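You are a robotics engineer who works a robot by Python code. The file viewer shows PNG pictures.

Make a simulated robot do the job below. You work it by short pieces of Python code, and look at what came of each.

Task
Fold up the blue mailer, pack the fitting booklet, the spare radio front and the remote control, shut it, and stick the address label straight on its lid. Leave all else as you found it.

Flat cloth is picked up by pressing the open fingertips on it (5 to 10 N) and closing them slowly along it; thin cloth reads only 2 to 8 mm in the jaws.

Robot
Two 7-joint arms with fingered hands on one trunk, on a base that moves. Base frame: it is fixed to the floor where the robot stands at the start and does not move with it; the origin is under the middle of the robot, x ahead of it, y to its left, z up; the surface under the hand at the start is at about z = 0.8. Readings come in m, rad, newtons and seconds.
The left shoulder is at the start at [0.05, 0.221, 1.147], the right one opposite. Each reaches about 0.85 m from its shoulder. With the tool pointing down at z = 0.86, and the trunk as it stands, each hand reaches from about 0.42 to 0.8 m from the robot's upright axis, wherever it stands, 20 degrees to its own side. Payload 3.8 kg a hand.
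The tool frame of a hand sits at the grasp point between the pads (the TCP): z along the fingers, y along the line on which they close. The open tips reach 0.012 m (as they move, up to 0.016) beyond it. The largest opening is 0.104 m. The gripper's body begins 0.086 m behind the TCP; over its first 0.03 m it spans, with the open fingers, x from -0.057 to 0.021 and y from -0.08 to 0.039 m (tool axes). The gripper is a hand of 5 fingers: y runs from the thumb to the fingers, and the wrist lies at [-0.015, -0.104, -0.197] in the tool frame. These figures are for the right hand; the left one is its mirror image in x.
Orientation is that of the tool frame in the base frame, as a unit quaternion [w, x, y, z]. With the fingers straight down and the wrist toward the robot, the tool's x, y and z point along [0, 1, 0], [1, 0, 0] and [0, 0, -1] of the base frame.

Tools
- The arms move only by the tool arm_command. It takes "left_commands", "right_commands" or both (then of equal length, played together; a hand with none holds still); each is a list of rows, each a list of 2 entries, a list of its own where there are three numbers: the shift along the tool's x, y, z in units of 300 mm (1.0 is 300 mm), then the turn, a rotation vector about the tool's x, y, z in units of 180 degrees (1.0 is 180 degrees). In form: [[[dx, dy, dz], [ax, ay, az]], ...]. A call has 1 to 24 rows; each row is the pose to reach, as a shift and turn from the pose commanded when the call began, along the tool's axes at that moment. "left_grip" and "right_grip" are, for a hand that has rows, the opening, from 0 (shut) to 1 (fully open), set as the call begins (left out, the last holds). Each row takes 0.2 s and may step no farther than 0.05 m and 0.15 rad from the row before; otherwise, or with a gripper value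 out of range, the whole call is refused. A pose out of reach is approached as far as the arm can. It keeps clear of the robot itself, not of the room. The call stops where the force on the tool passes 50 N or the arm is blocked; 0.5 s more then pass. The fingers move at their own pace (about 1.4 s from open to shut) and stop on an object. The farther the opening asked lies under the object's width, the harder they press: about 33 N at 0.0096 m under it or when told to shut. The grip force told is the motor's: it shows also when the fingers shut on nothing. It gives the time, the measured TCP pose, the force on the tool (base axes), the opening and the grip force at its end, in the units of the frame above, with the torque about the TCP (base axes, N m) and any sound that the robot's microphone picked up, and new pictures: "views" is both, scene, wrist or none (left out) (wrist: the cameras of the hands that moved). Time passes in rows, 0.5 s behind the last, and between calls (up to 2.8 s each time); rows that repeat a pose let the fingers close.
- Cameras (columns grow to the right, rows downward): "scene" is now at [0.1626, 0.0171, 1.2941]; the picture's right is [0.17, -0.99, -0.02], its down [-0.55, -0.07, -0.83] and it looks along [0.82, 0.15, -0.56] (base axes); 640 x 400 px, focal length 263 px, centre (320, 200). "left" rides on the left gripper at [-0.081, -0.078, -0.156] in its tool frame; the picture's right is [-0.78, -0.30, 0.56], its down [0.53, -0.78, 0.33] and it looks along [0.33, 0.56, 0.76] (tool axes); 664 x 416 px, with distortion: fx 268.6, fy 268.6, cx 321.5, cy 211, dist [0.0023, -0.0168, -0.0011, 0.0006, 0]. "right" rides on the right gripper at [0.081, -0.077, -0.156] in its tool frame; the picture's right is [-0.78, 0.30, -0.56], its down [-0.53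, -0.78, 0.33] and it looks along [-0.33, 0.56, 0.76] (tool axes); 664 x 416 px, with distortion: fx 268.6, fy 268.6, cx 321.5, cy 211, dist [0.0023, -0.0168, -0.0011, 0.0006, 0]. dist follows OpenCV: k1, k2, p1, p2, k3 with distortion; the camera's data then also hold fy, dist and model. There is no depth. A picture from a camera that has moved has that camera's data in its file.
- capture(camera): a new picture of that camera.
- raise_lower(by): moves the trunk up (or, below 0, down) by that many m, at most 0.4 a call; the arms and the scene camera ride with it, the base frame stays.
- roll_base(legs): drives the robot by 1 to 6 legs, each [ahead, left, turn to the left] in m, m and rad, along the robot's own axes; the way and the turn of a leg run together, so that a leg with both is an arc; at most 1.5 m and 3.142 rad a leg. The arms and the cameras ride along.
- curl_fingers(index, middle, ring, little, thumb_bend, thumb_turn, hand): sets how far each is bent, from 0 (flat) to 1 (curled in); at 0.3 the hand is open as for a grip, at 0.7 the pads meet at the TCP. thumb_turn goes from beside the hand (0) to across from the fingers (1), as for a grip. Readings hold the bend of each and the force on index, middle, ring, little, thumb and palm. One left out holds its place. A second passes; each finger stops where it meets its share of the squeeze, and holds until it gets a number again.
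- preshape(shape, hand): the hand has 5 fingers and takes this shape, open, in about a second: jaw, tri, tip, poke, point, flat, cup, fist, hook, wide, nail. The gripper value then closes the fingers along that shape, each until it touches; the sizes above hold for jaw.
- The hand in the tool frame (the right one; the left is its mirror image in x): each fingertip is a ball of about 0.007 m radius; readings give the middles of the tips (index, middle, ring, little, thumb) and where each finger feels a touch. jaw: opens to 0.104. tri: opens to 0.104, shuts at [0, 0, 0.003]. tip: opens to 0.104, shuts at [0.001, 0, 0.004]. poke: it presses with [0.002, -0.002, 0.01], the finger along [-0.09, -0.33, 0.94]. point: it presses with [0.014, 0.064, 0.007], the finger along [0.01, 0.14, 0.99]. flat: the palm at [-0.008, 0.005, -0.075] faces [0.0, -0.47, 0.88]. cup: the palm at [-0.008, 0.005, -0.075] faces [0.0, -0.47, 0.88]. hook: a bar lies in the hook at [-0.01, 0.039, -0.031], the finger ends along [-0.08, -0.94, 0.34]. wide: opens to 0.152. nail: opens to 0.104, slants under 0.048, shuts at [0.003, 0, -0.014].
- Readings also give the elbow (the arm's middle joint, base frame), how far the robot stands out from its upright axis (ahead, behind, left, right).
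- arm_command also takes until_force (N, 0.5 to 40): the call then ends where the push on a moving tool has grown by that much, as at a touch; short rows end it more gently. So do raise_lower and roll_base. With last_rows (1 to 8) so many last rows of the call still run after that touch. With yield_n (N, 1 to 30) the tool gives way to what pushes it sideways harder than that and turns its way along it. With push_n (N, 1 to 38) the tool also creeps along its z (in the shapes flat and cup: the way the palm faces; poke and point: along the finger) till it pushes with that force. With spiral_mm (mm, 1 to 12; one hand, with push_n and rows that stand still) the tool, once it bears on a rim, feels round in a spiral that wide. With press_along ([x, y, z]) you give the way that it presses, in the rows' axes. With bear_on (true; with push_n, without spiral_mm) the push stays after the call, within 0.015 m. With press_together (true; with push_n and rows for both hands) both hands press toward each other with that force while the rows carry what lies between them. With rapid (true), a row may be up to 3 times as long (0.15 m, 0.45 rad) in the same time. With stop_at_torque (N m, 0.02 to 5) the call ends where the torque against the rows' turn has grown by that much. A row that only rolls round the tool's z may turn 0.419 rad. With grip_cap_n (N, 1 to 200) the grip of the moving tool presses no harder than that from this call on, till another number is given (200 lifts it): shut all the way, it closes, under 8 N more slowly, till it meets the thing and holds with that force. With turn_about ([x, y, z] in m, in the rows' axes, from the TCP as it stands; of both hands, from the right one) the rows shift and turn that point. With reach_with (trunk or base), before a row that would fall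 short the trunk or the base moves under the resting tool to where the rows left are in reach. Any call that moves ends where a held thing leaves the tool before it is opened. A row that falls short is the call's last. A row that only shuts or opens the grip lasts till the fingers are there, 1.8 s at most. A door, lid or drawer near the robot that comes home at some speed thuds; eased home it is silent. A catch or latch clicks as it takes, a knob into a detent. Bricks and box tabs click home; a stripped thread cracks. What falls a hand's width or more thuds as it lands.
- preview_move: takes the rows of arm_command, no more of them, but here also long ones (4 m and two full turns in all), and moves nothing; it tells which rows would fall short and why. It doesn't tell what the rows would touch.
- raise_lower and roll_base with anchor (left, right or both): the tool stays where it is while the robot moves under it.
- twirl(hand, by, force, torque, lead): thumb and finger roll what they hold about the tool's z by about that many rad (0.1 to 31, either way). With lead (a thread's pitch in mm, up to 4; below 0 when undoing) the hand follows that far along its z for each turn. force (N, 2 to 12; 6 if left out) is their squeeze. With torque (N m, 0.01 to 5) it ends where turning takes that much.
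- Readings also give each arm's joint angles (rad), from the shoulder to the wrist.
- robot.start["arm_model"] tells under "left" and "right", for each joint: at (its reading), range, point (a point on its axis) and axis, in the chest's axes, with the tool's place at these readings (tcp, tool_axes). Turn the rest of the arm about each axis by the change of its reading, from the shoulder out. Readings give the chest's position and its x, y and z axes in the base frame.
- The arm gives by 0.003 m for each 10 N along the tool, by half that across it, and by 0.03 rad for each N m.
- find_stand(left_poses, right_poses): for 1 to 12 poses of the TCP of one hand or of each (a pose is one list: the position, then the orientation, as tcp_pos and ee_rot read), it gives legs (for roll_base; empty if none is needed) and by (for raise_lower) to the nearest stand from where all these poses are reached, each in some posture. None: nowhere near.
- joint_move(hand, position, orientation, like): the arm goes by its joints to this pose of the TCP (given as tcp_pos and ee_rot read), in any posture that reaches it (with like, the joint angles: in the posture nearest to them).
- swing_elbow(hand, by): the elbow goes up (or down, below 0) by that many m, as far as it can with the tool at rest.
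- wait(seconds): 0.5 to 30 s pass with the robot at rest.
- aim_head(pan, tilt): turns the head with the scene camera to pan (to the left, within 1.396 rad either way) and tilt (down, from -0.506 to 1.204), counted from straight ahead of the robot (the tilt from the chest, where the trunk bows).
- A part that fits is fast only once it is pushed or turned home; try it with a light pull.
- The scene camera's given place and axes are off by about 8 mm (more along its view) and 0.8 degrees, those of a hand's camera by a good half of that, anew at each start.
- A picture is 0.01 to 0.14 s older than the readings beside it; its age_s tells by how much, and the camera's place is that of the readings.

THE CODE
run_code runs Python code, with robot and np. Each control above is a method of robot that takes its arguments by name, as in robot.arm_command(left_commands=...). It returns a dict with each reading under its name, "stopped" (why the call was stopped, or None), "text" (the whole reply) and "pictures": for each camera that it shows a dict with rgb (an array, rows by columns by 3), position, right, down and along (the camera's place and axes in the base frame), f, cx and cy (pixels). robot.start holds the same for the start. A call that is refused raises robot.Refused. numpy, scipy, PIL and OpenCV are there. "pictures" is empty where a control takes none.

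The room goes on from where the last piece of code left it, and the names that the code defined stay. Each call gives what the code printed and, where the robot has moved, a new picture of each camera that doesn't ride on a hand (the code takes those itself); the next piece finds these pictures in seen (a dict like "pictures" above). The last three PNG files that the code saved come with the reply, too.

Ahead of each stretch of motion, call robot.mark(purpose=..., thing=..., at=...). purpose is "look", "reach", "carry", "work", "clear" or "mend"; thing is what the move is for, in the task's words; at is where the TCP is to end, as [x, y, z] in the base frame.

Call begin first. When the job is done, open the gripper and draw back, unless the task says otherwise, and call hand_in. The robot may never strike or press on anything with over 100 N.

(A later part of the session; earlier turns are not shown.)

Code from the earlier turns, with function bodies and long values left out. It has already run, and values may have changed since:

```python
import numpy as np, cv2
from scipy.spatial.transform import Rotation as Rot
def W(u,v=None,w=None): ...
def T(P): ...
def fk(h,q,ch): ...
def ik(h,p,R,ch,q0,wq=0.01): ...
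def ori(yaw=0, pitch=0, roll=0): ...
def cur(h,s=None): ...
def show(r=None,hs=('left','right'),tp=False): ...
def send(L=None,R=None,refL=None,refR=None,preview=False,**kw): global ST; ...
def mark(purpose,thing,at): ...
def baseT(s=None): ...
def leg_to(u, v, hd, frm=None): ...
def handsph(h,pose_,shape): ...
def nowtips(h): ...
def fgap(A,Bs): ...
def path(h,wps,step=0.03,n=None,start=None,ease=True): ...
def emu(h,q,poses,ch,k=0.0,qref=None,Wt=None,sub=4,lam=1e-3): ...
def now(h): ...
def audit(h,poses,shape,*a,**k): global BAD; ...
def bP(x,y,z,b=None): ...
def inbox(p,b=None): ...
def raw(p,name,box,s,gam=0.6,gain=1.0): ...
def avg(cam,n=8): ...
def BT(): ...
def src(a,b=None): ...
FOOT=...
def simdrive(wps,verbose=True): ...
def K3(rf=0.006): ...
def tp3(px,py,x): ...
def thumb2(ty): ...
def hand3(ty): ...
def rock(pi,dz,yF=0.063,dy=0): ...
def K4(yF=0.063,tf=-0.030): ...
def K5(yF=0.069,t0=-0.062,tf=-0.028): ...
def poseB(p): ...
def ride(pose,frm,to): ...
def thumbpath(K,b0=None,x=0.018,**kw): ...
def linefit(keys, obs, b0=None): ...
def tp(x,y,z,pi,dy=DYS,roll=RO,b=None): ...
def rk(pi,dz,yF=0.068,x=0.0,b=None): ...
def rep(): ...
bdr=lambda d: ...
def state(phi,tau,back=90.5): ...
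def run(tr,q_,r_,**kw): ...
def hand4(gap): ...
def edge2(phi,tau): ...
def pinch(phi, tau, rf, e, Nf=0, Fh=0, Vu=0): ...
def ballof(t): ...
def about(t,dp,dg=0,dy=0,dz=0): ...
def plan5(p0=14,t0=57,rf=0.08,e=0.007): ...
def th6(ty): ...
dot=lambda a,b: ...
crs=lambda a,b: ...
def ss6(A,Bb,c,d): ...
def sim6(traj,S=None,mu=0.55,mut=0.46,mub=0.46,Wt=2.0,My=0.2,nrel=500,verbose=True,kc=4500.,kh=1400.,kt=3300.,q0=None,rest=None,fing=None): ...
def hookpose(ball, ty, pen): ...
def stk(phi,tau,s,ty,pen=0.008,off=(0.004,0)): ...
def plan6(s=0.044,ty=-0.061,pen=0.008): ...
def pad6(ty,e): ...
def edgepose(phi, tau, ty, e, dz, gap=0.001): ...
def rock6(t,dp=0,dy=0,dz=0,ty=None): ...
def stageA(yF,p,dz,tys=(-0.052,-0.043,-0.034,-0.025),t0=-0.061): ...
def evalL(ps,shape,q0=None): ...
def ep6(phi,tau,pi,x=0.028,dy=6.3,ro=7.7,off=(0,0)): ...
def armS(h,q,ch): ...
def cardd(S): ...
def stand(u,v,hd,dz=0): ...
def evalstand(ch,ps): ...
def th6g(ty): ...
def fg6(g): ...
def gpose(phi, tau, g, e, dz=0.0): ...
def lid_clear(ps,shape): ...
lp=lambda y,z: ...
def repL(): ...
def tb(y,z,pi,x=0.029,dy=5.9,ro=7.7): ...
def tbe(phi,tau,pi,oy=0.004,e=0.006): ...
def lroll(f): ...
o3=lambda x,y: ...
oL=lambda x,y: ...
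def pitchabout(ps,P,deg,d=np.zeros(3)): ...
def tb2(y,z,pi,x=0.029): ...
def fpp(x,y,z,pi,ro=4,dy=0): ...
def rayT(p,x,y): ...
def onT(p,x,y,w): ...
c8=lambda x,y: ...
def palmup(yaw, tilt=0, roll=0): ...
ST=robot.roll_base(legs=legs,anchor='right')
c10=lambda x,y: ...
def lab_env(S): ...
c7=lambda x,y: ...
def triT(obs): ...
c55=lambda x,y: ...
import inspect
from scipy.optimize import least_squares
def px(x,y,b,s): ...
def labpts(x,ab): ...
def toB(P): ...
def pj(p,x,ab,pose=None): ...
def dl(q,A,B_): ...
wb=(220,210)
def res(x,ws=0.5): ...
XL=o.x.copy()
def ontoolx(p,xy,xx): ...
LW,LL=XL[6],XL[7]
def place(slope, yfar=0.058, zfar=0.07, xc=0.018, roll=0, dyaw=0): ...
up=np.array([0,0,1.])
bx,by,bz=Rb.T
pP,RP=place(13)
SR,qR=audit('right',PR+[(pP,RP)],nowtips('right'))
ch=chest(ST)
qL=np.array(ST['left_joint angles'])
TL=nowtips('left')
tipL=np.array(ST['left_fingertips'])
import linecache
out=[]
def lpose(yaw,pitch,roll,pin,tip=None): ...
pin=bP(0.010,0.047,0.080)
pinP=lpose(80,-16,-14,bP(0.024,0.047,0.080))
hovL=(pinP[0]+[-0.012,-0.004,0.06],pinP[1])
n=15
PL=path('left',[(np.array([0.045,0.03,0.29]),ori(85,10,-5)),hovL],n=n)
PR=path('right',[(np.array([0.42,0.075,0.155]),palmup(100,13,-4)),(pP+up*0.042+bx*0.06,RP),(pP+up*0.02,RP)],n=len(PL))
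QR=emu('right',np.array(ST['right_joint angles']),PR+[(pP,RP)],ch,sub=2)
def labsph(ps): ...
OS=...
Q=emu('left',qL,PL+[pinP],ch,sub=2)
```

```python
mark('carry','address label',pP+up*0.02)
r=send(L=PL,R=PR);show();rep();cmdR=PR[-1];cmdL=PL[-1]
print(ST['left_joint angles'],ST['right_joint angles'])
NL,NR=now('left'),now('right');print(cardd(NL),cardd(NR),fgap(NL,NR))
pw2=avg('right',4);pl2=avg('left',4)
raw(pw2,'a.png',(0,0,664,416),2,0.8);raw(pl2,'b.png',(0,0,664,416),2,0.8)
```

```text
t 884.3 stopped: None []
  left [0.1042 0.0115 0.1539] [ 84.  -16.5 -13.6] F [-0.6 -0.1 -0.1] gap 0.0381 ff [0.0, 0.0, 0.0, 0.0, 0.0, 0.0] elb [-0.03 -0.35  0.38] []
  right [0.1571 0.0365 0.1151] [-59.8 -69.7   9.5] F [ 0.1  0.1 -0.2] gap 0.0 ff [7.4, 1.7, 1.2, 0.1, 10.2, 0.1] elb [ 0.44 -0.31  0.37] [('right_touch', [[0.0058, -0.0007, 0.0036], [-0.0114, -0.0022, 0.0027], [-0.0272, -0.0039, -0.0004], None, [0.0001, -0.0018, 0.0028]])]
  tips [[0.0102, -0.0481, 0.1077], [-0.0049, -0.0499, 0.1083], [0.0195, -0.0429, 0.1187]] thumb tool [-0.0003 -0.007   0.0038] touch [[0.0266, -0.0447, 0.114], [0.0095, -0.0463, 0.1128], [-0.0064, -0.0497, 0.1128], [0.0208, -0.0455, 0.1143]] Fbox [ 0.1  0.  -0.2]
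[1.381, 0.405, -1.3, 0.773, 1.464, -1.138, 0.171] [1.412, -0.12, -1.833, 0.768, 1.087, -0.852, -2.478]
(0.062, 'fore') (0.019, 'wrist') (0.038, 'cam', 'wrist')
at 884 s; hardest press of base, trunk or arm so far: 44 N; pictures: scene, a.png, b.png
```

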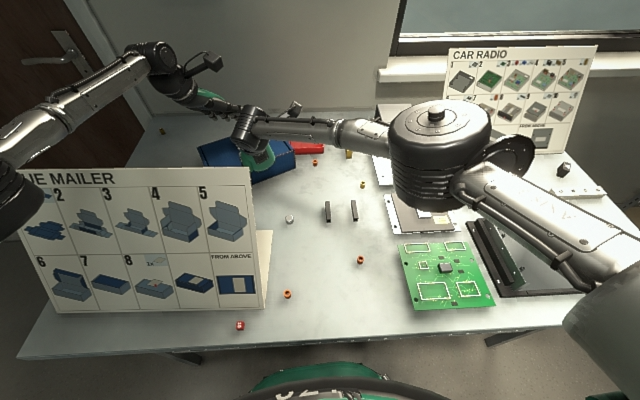

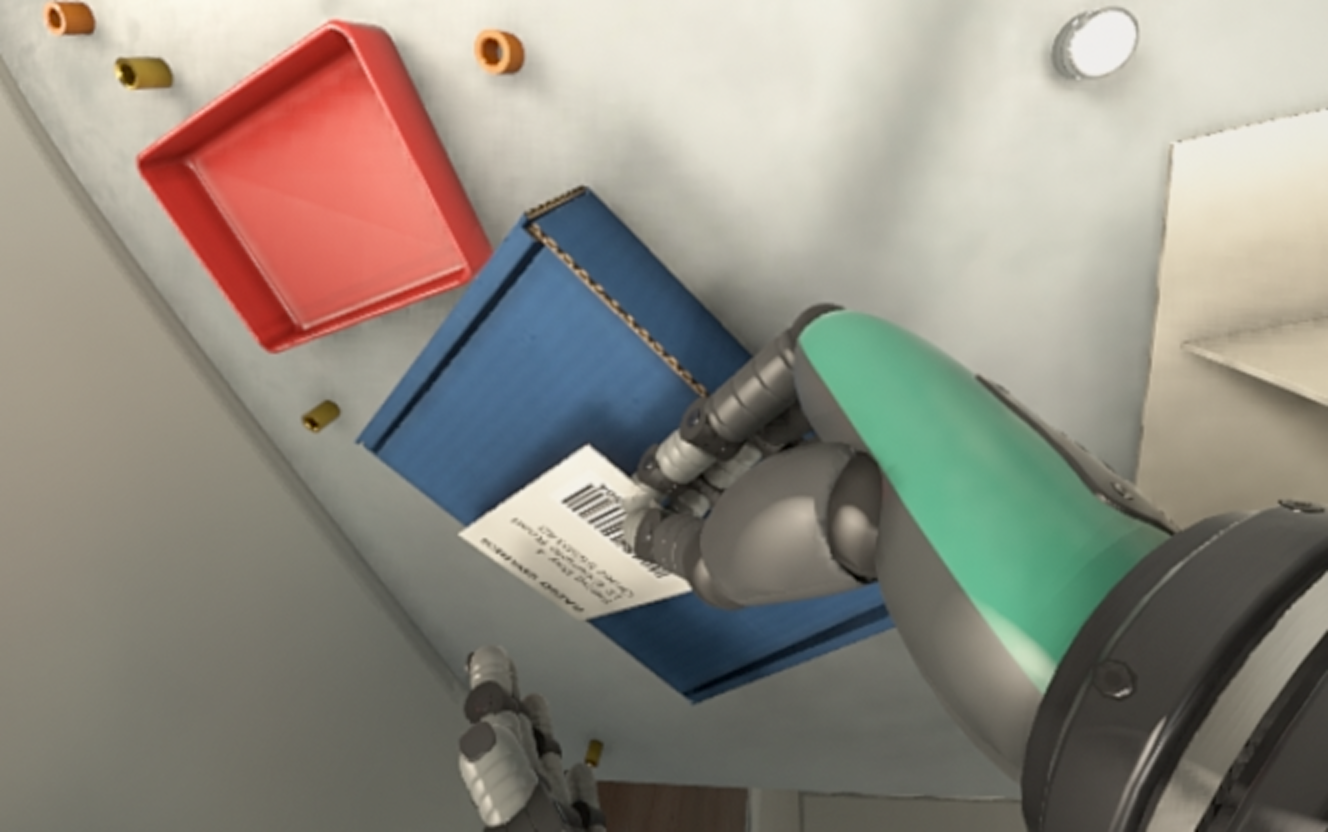

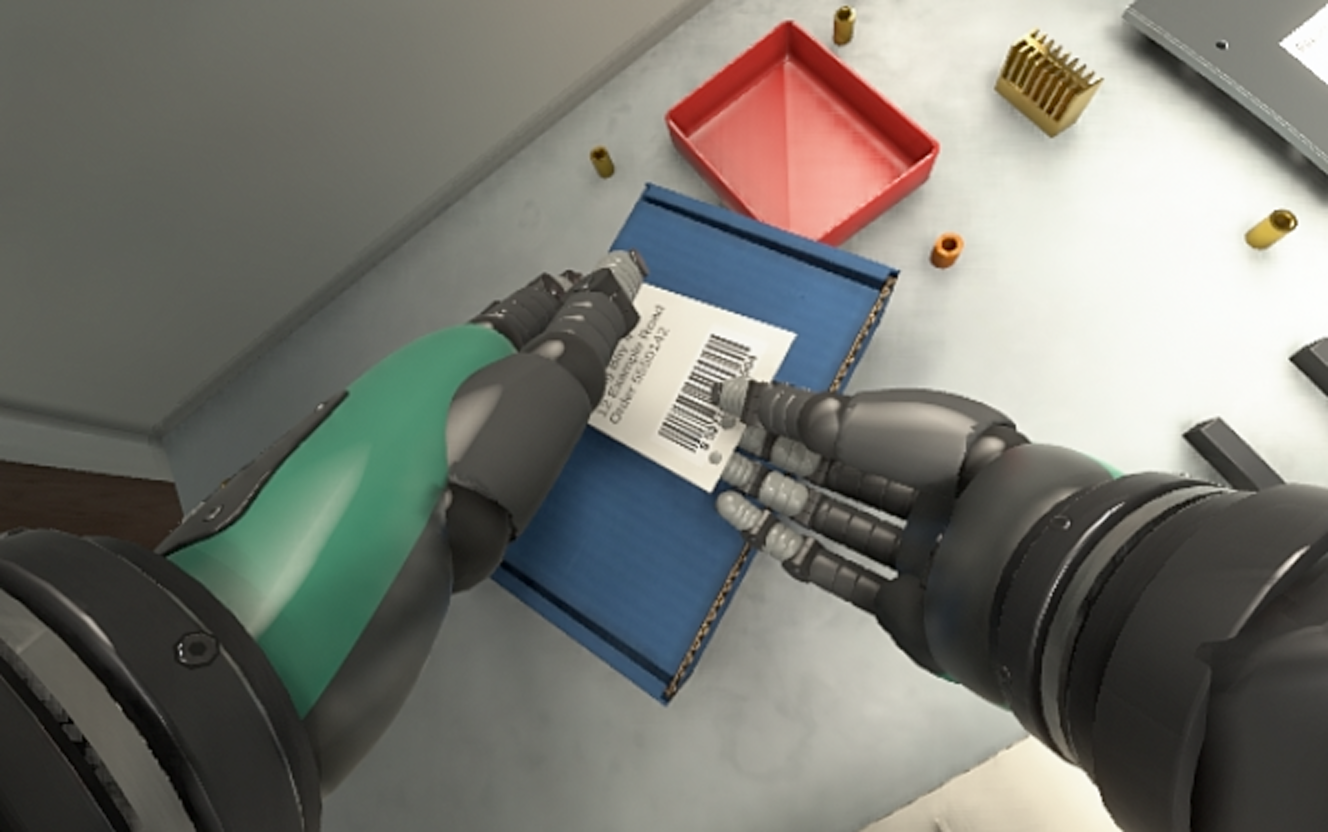

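```python
raw(pw2,'a.png',(165,80,465,365),4,0.8);raw(pl2,'b.png',(235,80,465,365),4,0.8)
raw(pw2,'c.png',(220,210,360,320),9,1.5)
```

```text
at 884 s; hardest press of base, trunk or arm so far: 44 N; pictures: a.png, b.png, c.png
```

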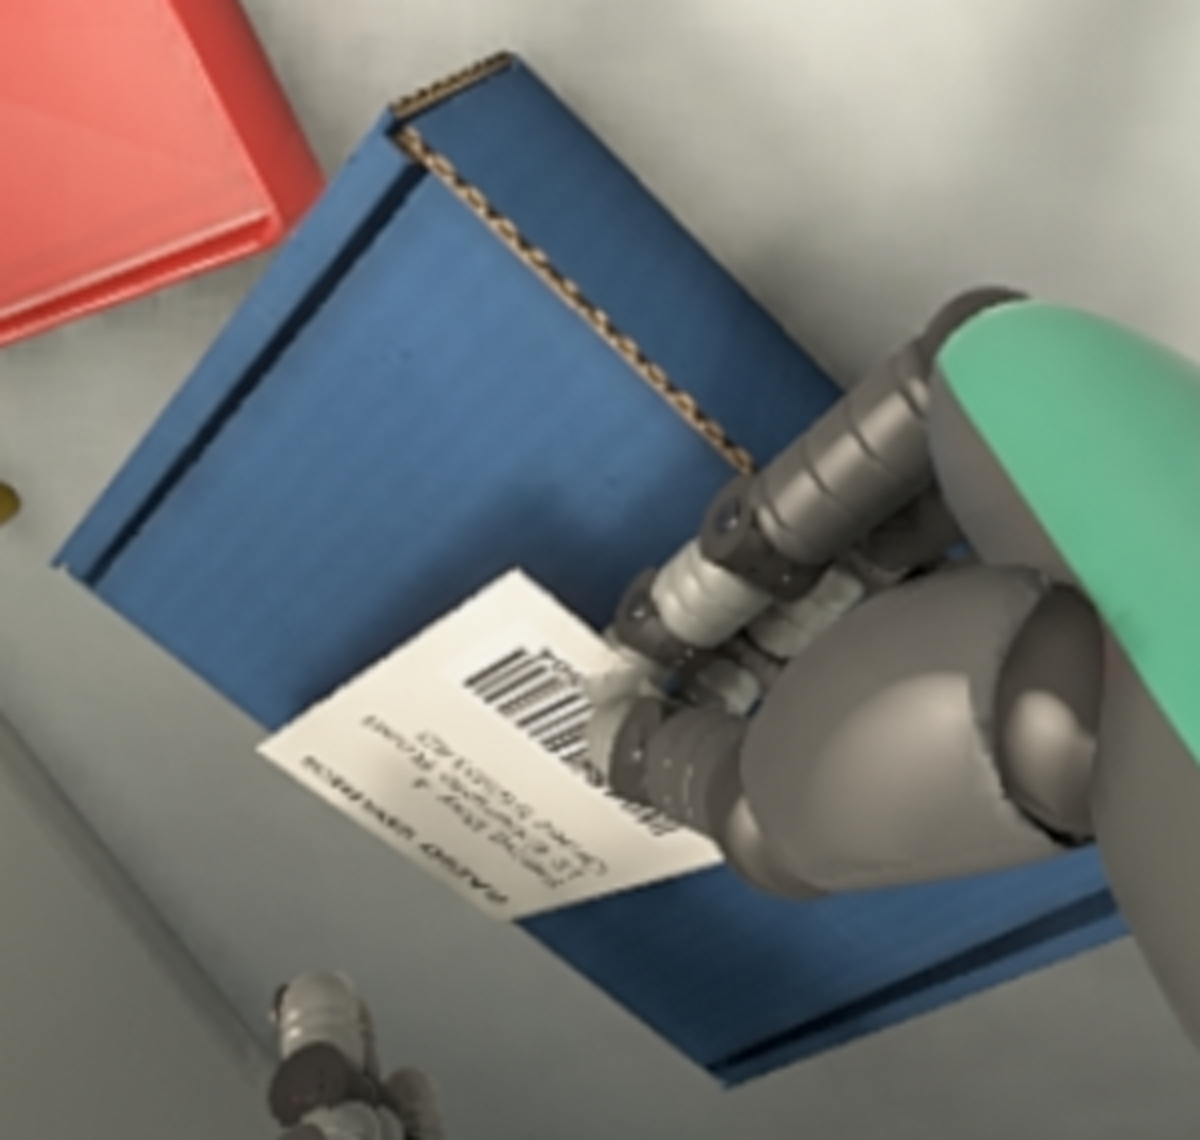

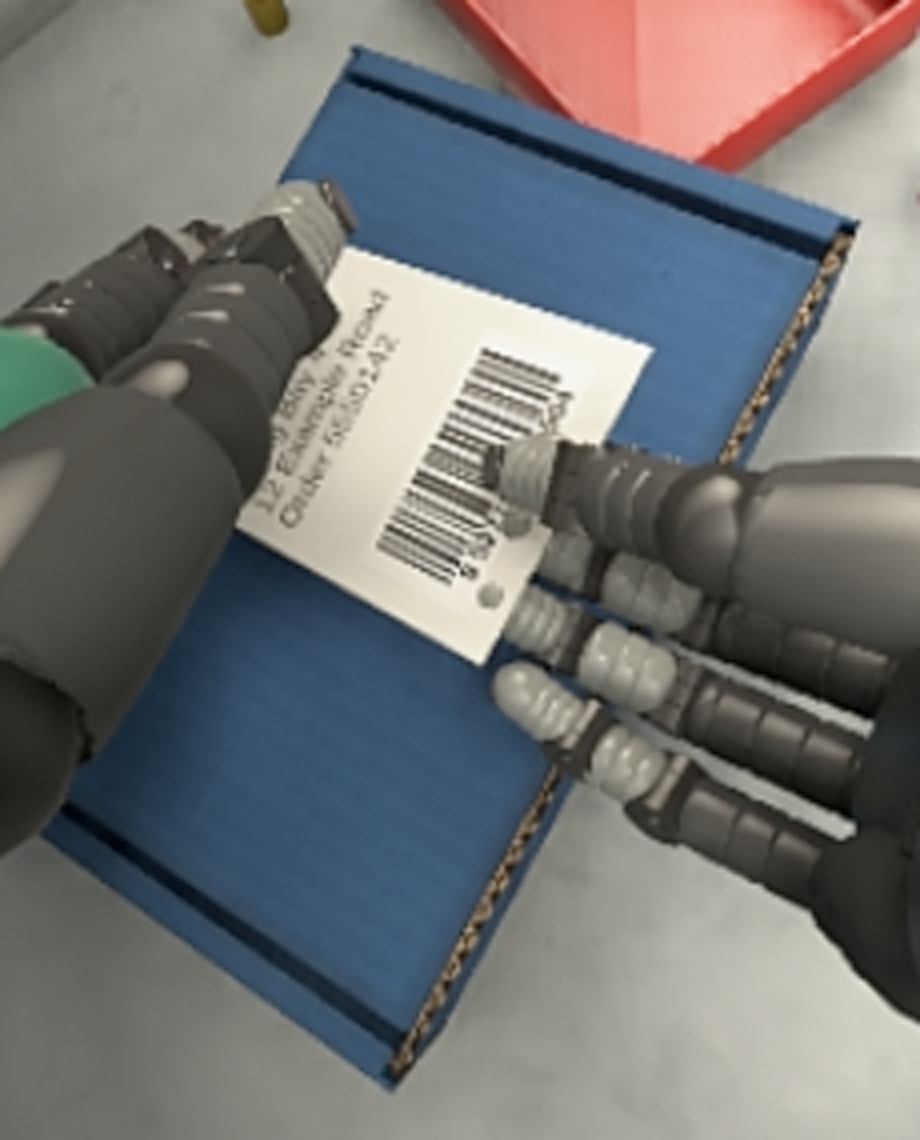

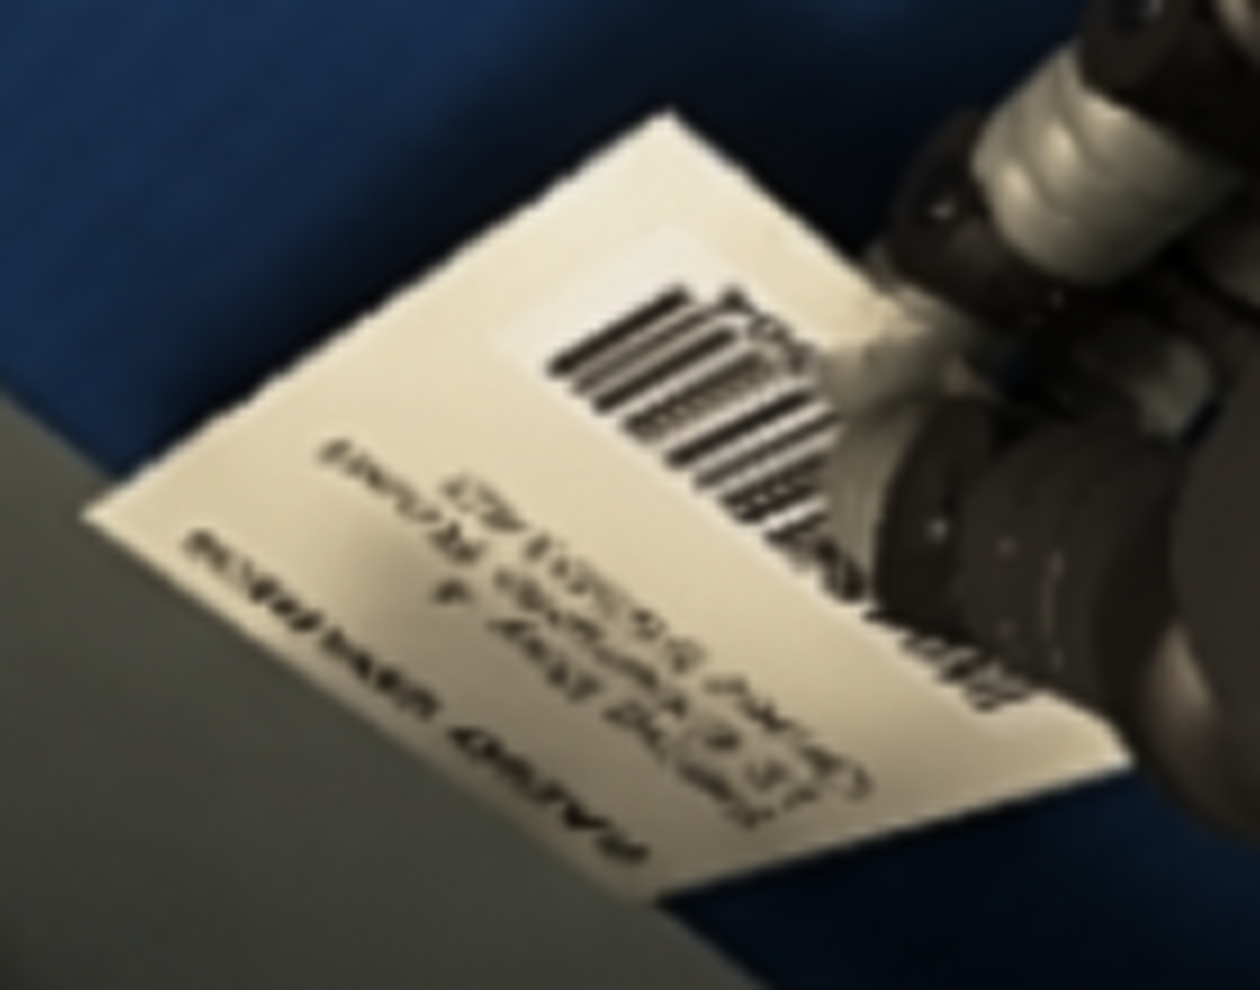

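```python
pT,RT=cur('right');rb=(165,80);lb=(235,80)
CR_={'FR':px(388,112,rb,4),'BR':px(52,563,rb,4),'BL':px(724,1088,rb,4)}
CL_={'FR':px(861,222,lb,4),'BR':px(354,45,lb,4),'FL':px(394,1094,lb,4)}
for k in ('FR','BR'):
    P,e=triT([(pw2,*CR_[k],1),(pl2,*CL_[k],1)]);print(k,inbox(P).round(4),e)
zt=bP(0,0,0.071)[2]
for k,v in CR_.items(): print('r',k,inbox(onT(pw2,*v,zt)).round(4))
for k,v in CL_.items(): print('l',k,inbox(onT(pl2,*v,zt)).round(4))
def res2(x,wl=1):
    x=np.r_[x[:6],LW,LL,x[6:]];r=[]
    c=pj(pw2,x,[(1,0),(1,1),(-1,1),(-1,0),(-1,0.15),(-1,0.05),(0.2,0),(0.4,0)])
    r+=list(c[0]-px(670,106,wb,9))+list(c[1]-px(78,513,wb,9))+list(c[2]-px(626,910,wb,9))
    r+=[dl(px(1130,764,wb,9),c[4],c[5]),dl(px(870,277,wb,9),c[6],c[7])]
    s=pj(pl2,x,[(1,0),(-1,0),(1,1),(-1,1)]);off=x[8:10]
    r+=list(wl*(s[0]+off-px(656,347,lb,4)))+list(wl*(s[1]+off-px(483,665,lb,4)))+[wl*dl(px(350,248,lb,4)-off,s[0],s[2]),wl*dl(px(240,528,lb,4)-off,s[1],s[3])]
    r+=list(off*0.1)
    return np.array(r)
for wl in (0.01,1):
    o=least_squares(res2,np.r_[XL[:6],0,0],args=(wl,),x_scale=[.01]*3+[.1]*3+[1,1]);x=np.r_[o.x[:6],LW,LL]
    print(wl,x[:3].round(4),np.degrees(x[3:6]).round(1),o.x[6:].round(1),o.fun.round(1))
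    print(np.array([inbox(q) for q in pT+labpts(x,[(1,0),(1,1),(-1,1),(-1,0)])@RT.T]).round(4))
XL2=x
```

```text
FR [ 0.1205 -0.078   0.0768] [0.5, 0.5]
BR [0.1197 0.0685 0.0766] [1.0, 1.0]
r FR [ 0.1212 -0.0757  0.071 ]
r BR [0.1199 0.0745 0.071 ]
r BL [-0.1204  0.074   0.071 ]
l FR [ 0.1241 -0.0774  0.071 ]
l BR [0.1238 0.0727 0.071 ]
l FL [-0.1148 -0.0771  0.071 ]
0.01 [-0.0043 -0.0007 -0.0074] [6.9 1.6 8.1] [ 0.  -0.1] [-0.1 -0.   0.1  0.2 -0.2 -0.2 -0.2 -0.1 -0.   0.  -0.   0.   0.   0.   0.  -0. ]
[[ 0.0548 -0.0557  0.1175]
 [ 0.0556  0.0551  0.0919]
 [-0.0204  0.055   0.0889]
 [-0.0211 -0.0558  0.1145]]
1 [-0.0045 -0.0003 -0.0064] [6.9 1.5 8.5] [ 1.7 -3.4] [-0.2 -0.2  0.5  0.  -0.3 -0.1 -0.1  0.  -0.4  0.1  0.2  0.4 -0.7  0.2  0.2 -0.3]
[[ 0.0547 -0.0549  0.1165]
 [ 0.0553  0.0559  0.091 ]
 [-0.0207  0.0558  0.0886]
 [-0.0213 -0.0551  0.1141]]
at 884 s; hardest press of base, trunk or arm so far: 44 N; pictures: none, as the robot has not moved
```

```python
o=least_squares(res2,np.r_[XL[:6],0,0],args=(0.3,),x_scale=[.01]*3+[.1]*3+[1,1]);XL2=np.r_[o.x[:6],LW,LL]
Rl=Rot.from_rotvec(XL2[3:6]).as_matrix();pl0=XL2[:3]
pP,RP=place(13,yfar=0.058,zfar=0.0708,dyaw=0.2)
errR=cur('right')[0]-cmdR[0];errL=cur('left')[0]-cmdL[0];dRR=cur('right')[1]@cmdR[1].T
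print(errR,errL,np.degrees(Rot.from_matrix(dRR).as_rotvec()).round(2),inbox(pP))
tgtR=(pP-errR,dRR.T@RP)
pinP=lpose(80,-16,-14,bP(0.026,0.044,0.079));preL=(pinP[0]+up*0.010,pinP[1])
PR=path('right',[tgtR],n=6,start=cmdR);PL=path('left',[preL],n=6,start=cmdL)
SR,_=audit('right',PR,nowtips('right'));audit('left',PL+[pinP],TL,other=SR,skip=('f1tip','f2tip'));print(BAD)
assert not BAD
mark('carry','address label',pP)
r=send(L=PL,R=PR,refL=cmdL,refR=cmdR);show();rep();repL();cmdR=PR[-1];cmdL=PL[-1]
NL,NR=now('left'),now('right');print(cardd(NL),cardd(NR),fgap(NL,NR))
pw2=avg('right',4);pl2=avg('left',4)
raw(pw2,'a.png',(165,80,465,365),4,0.8);raw(pl2,'b.png',(235,40,505,345),4,0.8);raw(pw2,'c.png',(220,210,360,320),9,1.0)
```

```text
[ 0.00058528 -0.00156404 -0.00034783] [ 0.00176025 -0.00034555 -0.00084634] [-0.    0.1   0.04] [ 0.0225547  -0.04593063  0.09388716]
right err 0.000 {'front': (0.004, 'f1', 5), 'lid': (0.008, 'f1', 5), 'tuck': (0.008, 'f1', 5), 'card': (0.021, 'wrist', 0)} min|j6| 0.79 limit j2 0.25 q [ 1.36 -0.15 -1.81  0.67  1.12 -0.79 -2.55]
left err 0.000 {'card': (0.023, 'fore', 6), 'other': (0.017, 'cam', 'wrist', 6), 'lid': (0.014, 'f0tip', 6)} min|j6| 1.04 limit j4 0.56 q [ 1.31  0.29 -1.31  0.6   1.47 -1.04  0.09]
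[]
t 886.5 stopped: None []
  left [0.118  0.0132 0.1037] [ 83.9 -16.4 -13.5] F [-0.3 -0.5  0.2] gap 0.0381 ff [0.0, 0.0, 0.0, 0.0, 0.0, 0.1] elb [-0.   -0.34  0.36] []
  right [0.1584 0.0409 0.0998] [-59.7 -69.5   7.5] F [ 1.  -2.1 11. ] gap 0.0 ff [6.9, 16.1, 0.6, 0.0, 12.4, 0.0] elb [ 0.44 -0.32  0.36] [('right_touch', [[0.0075, -0.0014, 0.004], [-0.0121, 0.0339, -0.0192], [-0.0262, -0.0057, -0.0009], None, [-0.0004, -0.002, 0.0045]])]
  tips [[0.0146, -0.0441, 0.0953], [-0.0029, -0.0467, 0.0949], [0.0228, -0.0395, 0.1034]] thumb tool [-0.0003 -0.007   0.0038] touch [[0.0313, -0.0406, 0.0992], [0.0177, -0.0758, 0.0719], [-0.0025, -0.0462, 0.1005], [0.0234, -0.0405, 0.0985]] Fbox [-0.  -2.3 11. ]
  L tips [[0.0391, 0.0215, 0.1007], [0.026, 0.043, 0.0891], [0.0396, -0.0129, 0.1406]] F [-0.5 -0.3  0.2] touch []
(0.028, 'fore') (0.03, 'wrist') (0.018, 'cam', 'wrist')
at 887 s; hardest press of base, trunk or arm so far: 44 N; pictures: scene, a.png, b.png, c.png
```

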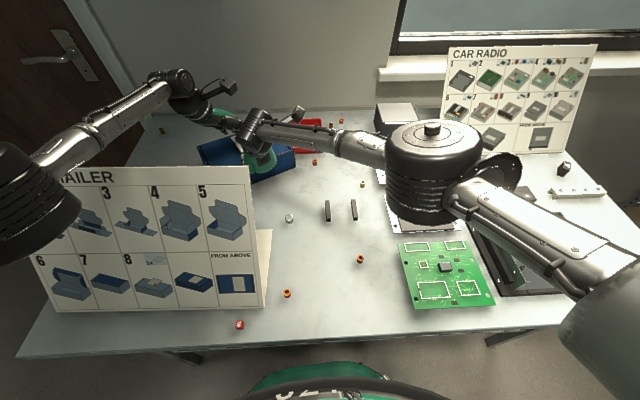

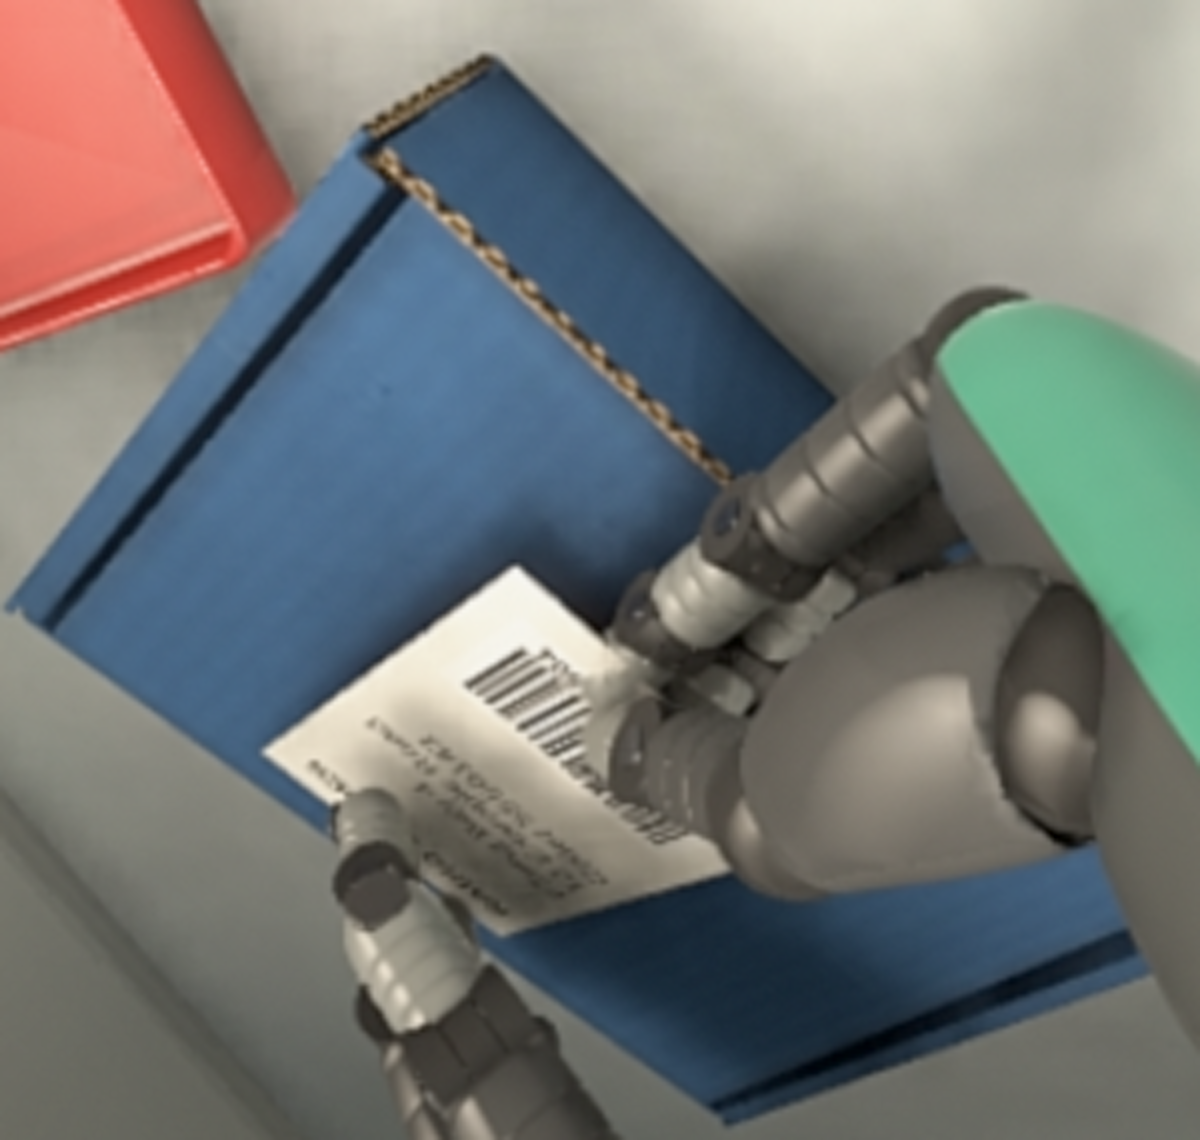

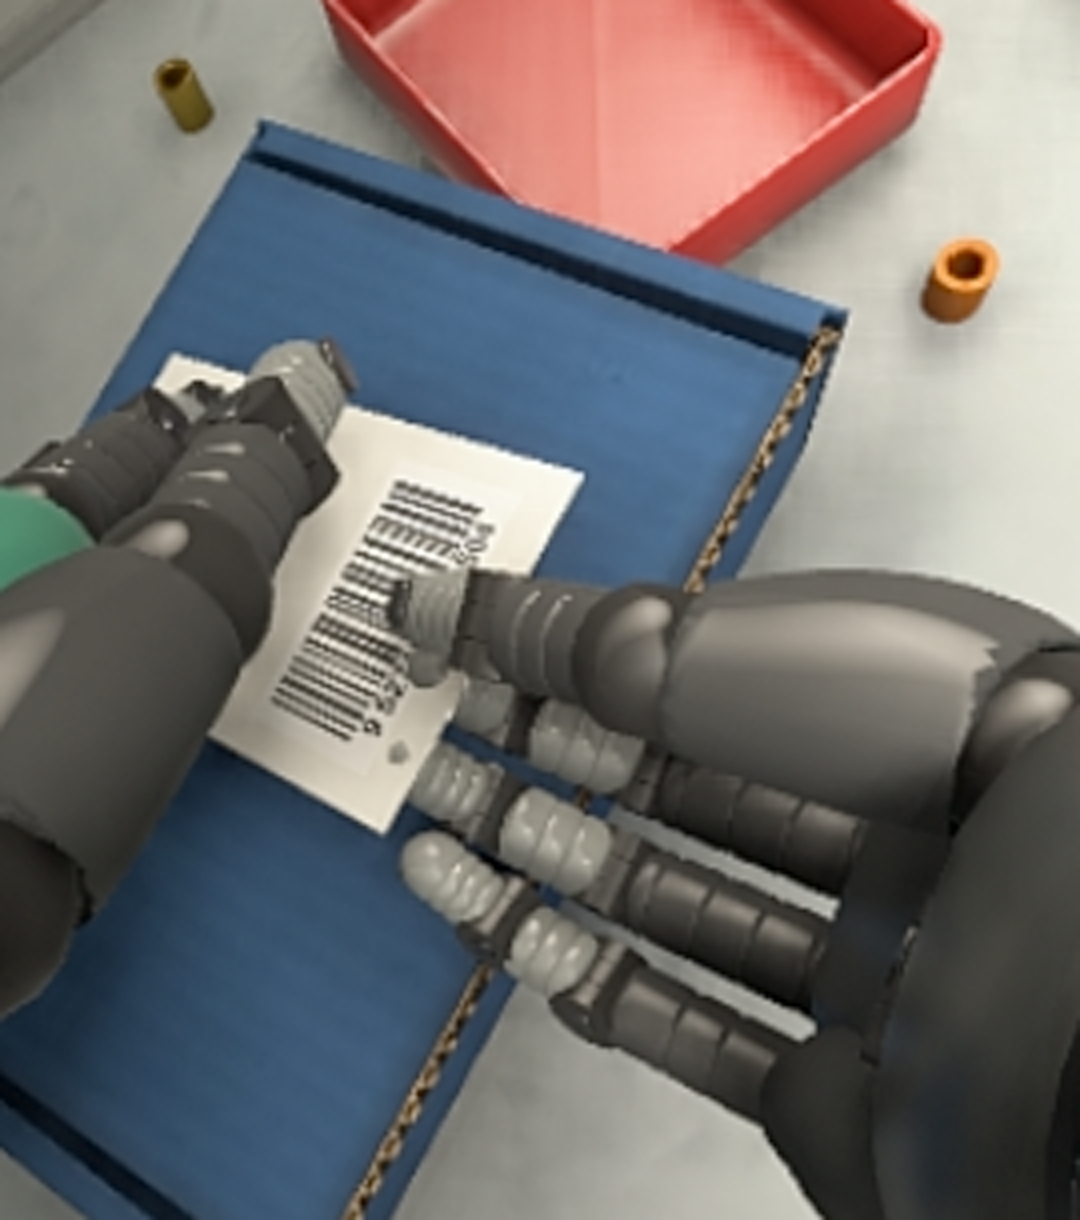

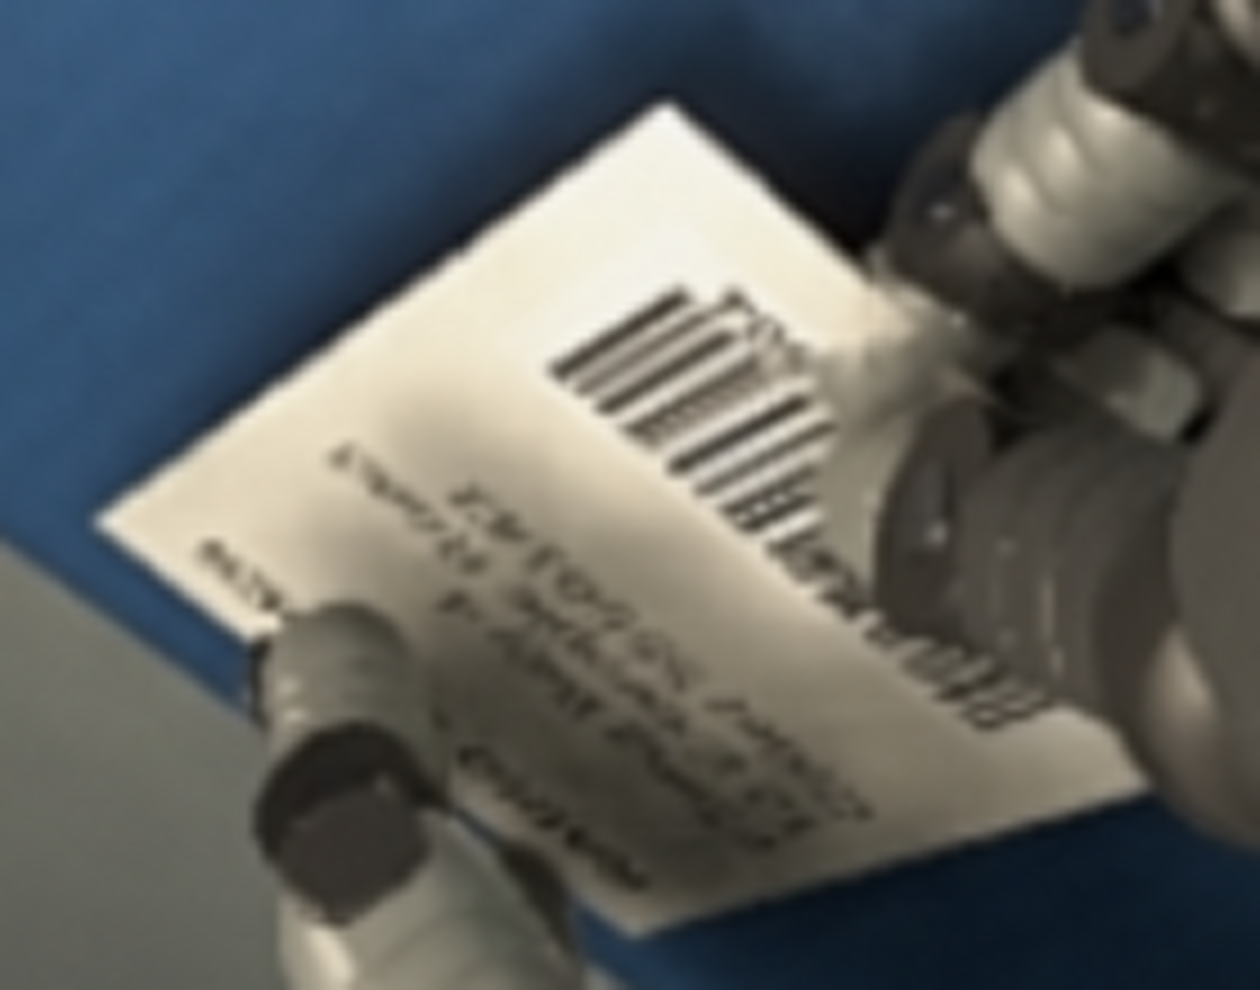

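```python
pT,RT=cur('right');lb=(235,40)
CR_={'FR':px(362,131,rb,4),'BR':px(4,606,rb,4),'BL':px(725,1126,rb,4)}
CL_={'FR':px(850,312,lb,4),'BR':px(262,121,lb,4)}
for k,v in CR_.items(): print('r',k,inbox(onT(pw2,*v,zt)).round(4))
for k,v in CL_.items(): print('l',k,inbox(onT(pl2,*v,zt)).round(4))
def res3(x,wl=1):
    x=np.r_[x[:6],LW,LL,x[6:]];r=[]
    c=pj(pw2,x,[(1,0),(1,1),(-1,1),(-1,0),(-1,0.15),(-1,0.05),(0.2,0),(0.4,0)])
    r+=list(c[0]-px(669,97,wb,9))+list(c[1]-px(92,520,wb,9))+list(c[2]-px(630,938,wb,9))
    r+=[dl(px(1145,786,wb,9),c[4],c[5]),dl(px(862,272,wb,9),c[6],c[7])]
    s=pj(pl2,x,[(1,0),(-1,0),(1,1),(-1,1)]);off=x[8:10]
    r+=list(wl*(s[0]+off-px(586,472,lb,4)))+list(wl*(s[1]+off-px(384,835,lb,4)))+list(wl*(s[2]+off-px(174,353,lb,4)))+[wl*dl(px(212,736,lb,4)-off,s[1],s[3])]
    r+=list(off*0.1)
    return np.array(r)
for wl in (0.01,1,0.4):
    o=least_squares(res3,np.r_[XL[:6],0,0],args=(wl,),x_scale=[.01]*3+[.1]*3+[1,1]);x=np.r_[o.x[:6],LW,LL]
    print(wl,x[:3].round(4),np.degrees(x[3:6]).round(1),o.x[6:].round(1),o.fun.round(1))
    print(np.array([inbox(q) for q in pT+labpts(x,[(1,0),(1,1),(-1,1),(-1,0)])@RT.T]).round(4))
XL3=x;print(inbox(pT),inbox(cmdR[0]))
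```

```text
r FR [ 0.121  -0.0744  0.071 ]
r BR [0.1202 0.0765 0.071 ]
r BL [-0.1219  0.077   0.071 ]
l FR [ 0.1257 -0.0767  0.071 ]
l BR [0.125 0.073 0.071]
0.01 [-0.0042 -0.0021 -0.0076] [ 7.1  0.3 10.6] [ 0.1 -0.2] [-0.1  0.1  0.1  0.  -0.1 -0.1 -0.1 -0.2 -0.   0.  -0.   0.1 -0.   0.   0.1  0.  -0. ]
[[ 0.0579 -0.0516  0.1006]
 [ 0.0553  0.0591  0.0746]
 [-0.0206  0.0582  0.078 ]
 [-0.018  -0.0525  0.104 ]]
1 [-0.0044 -0.0017 -0.0062] [ 7.1  0.1 11.2] [ 3.7 -5. ] [-0.3 -0.   0.6 -0.3 -0.3  0.  -0.   0.1 -0.1  0.3  0.3  0.2 -0.2 -0.6  0.2  0.4 -0.5]
[[ 0.0577 -0.0505  0.0993]
 [ 0.0549  0.0602  0.0732]
 [-0.021   0.0592  0.0774]
 [-0.0182 -0.0515  0.1035]]
0.4 [-0.0043 -0.0019 -0.007 ] [ 7.1  0.3 10.8] [ 3.1 -4.8] [-0.2  0.   0.3 -0.1 -0.2 -0.  -0.  -0.1  0.   0.1  0.2  0.2 -0.2 -0.4  0.2  0.3 -0.5]
[[ 0.0578 -0.0511  0.1001]
 [ 0.0551  0.0596  0.074 ]
 [-0.0208  0.0587  0.0777]
 [-0.0181 -0.0521  0.1037]]
[ 0.02421351 -0.04538893  0.0983    ] [ 0.02272076 -0.04426895  0.09423498]
at 887 s; hardest press of base, trunk or arm so far: 44 N; pictures: none, as the robot has not moved
```

```python
Rl=Rot.from_rotvec(np.radians([7.0,0.5,10.0])).as_matrix();pl0=np.array([-0.0043,-0.0013,-0.007])
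pP,RP=place(18,yfar=0.0585,zfar=0.0715,dyaw=0.0);print(inbox(pP),inbox(pP+RP@np.array([-0.012,0.034,-0.019])))
tgtR=(pP-errR,dRR.T@RP)
PR=path('right',[(cmdR[0]+up*0.006,cmdR[1]),tgtR],n=3,start=cmdR)
SR,_=audit('right',PR,nowtips('right'))
for y_,p_,r_ in ((80,-16,-14),(76,-16,-15),(74,-15,-15),(78,-16,-18),(76,-14,-18)):
    c_=lpose(y_,p_,r_,bP(0.026,0.044,0.079));print(y_,p_,r_,[inbox(c_[0]+c_[1]@t).round(3).tolist() for t in tipL[[0,2,3]]],end=' ');audit('left',path('left',[c_],n=3),TL,other=SR,skip=('f1tip','f2tip','f0tip'))
```

```text
[ 0.02247418 -0.04358076  0.10321479] [ 0.01652678 -0.07582507  0.07900874]
right err 0.000 {'front': (0.011, 'f0', 0), 'lid': (0.014, 'f0', 0), 'tuck': (0.014, 'f0', 0), 'card': (0.03, 'wrist', 0)} min|j6| 0.85 limit j2 0.13 q [ 1.35 -0.27 -1.68  0.46  1.13 -0.91 -2.74]
80 -16 -14 [[0.039, 0.023, 0.091], [0.002, 0.05, 0.08], [-0.028, 0.048, 0.092]] left err 0.000 {'card': (0.022, 'fore', 2), 'other': (0.001, 'cam', 'wrist', 0)} min|j6| 1.04 limit j4 0.56 q [ 1.31  0.29 -1.29  0.59  1.45 -1.04  0.09]
76 -16 -15 [[0.038, 0.022, 0.091], [0.003, 0.051, 0.079], [-0.028, 0.052, 0.091]] left err 0.000 {'card': (0.024, 'fore', 2), 'other': (0.004, 'cam', 'wrist', 0)} min|j6| 1.06 limit j4 0.43 q [ 1.32  0.24 -1.25  0.46  1.51 -1.07 -0.08]
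74 -15 -15 [[0.037, 0.021, 0.091], [0.003, 0.052, 0.079], [-0.028, 0.053, 0.091]] left err 0.000 {'lid': (0.014, 'f3tip', 2), 'card': (0.022, 'fore', 2), 'other': (0.003, 'cam', 'wrist', 0)} min|j6| 1.06 limit j4 0.42 q [ 1.31  0.24 -1.24  0.45  1.52 -1.06 -0.14]
78 -16 -18 [[0.038, 0.023, 0.092], [0.002, 0.05, 0.078], [-0.029, 0.049, 0.089]] left err 0.000 {'lid': (0.012, 'f3tip', 2), 'card': (0.021, 'fore', 2), 'other': (0.005, 'cam', 'wrist', 0)} min|j6| 1.06 limit j4 0.45 q [ 1.31  0.25 -1.24  0.48  1.53 -1.06 -0.03]
76 -14 -18 [[0.037, 0.022, 0.092], [0.003, 0.051, 0.078], [-0.029, 0.051, 0.088]] left err 0.000 {'lid': (0.011, 'f3tip', 2), 'card': (0.016, 'fore', 2), 'other': (0.004, 'cam', 'wrist', 0)} min|j6| 1.04 limit j4 0.49 q [ 1.29  0.28 -1.23  0.52  1.54 -1.04 -0.08]
at 887 s; hardest press of base, trunk or arm so far: 44 N; pictures: none, as the robot has not moved
```

```python
pP,RP=place(14,yfar=0.060,zfar=0.0782);print(inbox(pP),inbox(pP+RP@np.array([-0.012,0.034,-0.019])))
tgtR=(pP-errR,dRR.T@RP)
PR=path('right',[tgtR],n=2,start=cmdR)
pinP=lpose(78,-16,-15,bP(0.026,0.043,0.079));preL=(pinP[0]+up*0.0105,pinP[1])
PL=path('left',[preL],n=2,start=cmdL)
SR,_=audit('right',PR,nowtips('right'));audit('left',PL+[pinP],TL,other=SR,skip=('f1tip','f2tip','f0tip'));assert not BAD
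mark('mend','address label',pP)
r=send(L=PL,R=PR,refL=cmdL,refR=cmdR);show();rep();repL();cmdR=PR[-1];cmdL=PL[-1]
pw2=avg('right',4);pl2=avg('left',4)
raw(pw2,'a.png',(165,80,465,365),4,0.8);raw(pl2,'b.png',(235,40,505,345),4,0.8);raw(pw2,'c.png',(220,210,360,320),9,1.0)
```

```text
[ 0.02247418 -0.04404441  0.10271674] [ 0.01652678 -0.07452165  0.07632041]
right err 0.000 {'front': (0.008, 'f0', 0), 'lid': (0.011, 'f0', 0), 'tuck': (0.011, 'f0', 0), 'card': (0.029, 'fore', 1)} min|j6| 0.84 limit j2 0.22 q [ 1.35 -0.18 -1.72  0.62  1.05 -0.87 -2.59]
left err 0.000 {'card': (0.022, 'fore', 2), 'other': (0.011, 'thumb', 'thumb', 2)} min|j6| 1.06 limit j4 0.51 q [ 1.31  0.27 -1.27  0.55  1.48 -1.06  0.01]
t 888.1 stopped: None []
  left [0.1136 0.0124 0.1048] [ 82.1 -16.2 -14.3] F [ 0.4  0.3 -0.4] gap 0.0381 ff [0.0, 0.1, 0.1, 0.1, 0.1, 0.1] elb [-0.01 -0.34  0.36] []
  right [0.1577 0.0431 0.1039] [-60.5 -68.7   9.6] F [-0.8  0.7  0.3] gap 0.0 ff [7.7, 1.4, 1.2, 0.0, 10.2, 0.0] elb [ 0.42 -0.32  0.36] [('right_touch', [[0.0064, -0.0007, 0.0035], [-0.0097, -0.0019, 0.0028], [-0.0271, -0.0026, -0.0007], None, [0.0001, -0.0003, 0.003]])]
  tips [[0.0143, -0.0406, 0.0958], [-0.0022, -0.0456, 0.0945], [0.0232, -0.0379, 0.1069]] thumb tool [-0.0003 -0.0062  0.0032] touch [[0.0307, -0.0392, 0.1029], [0.0147, -0.0403, 0.1015], [-0.0026, -0.0443, 0.1005], [0.0246, -0.0401, 0.1016]] Fbox [-0.4  1.   0.3]
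  L tips [[0.0371, 0.0208, 0.1022], [0.0248, 0.0426, 0.0904], [0.0359, -0.0134, 0.1424]] F [ 0.5  0.1 -0.4] touch []
at 888 s; hardest press of base, trunk or arm so far: 44 N; pictures: scene, a.png, b.png, c.png
```

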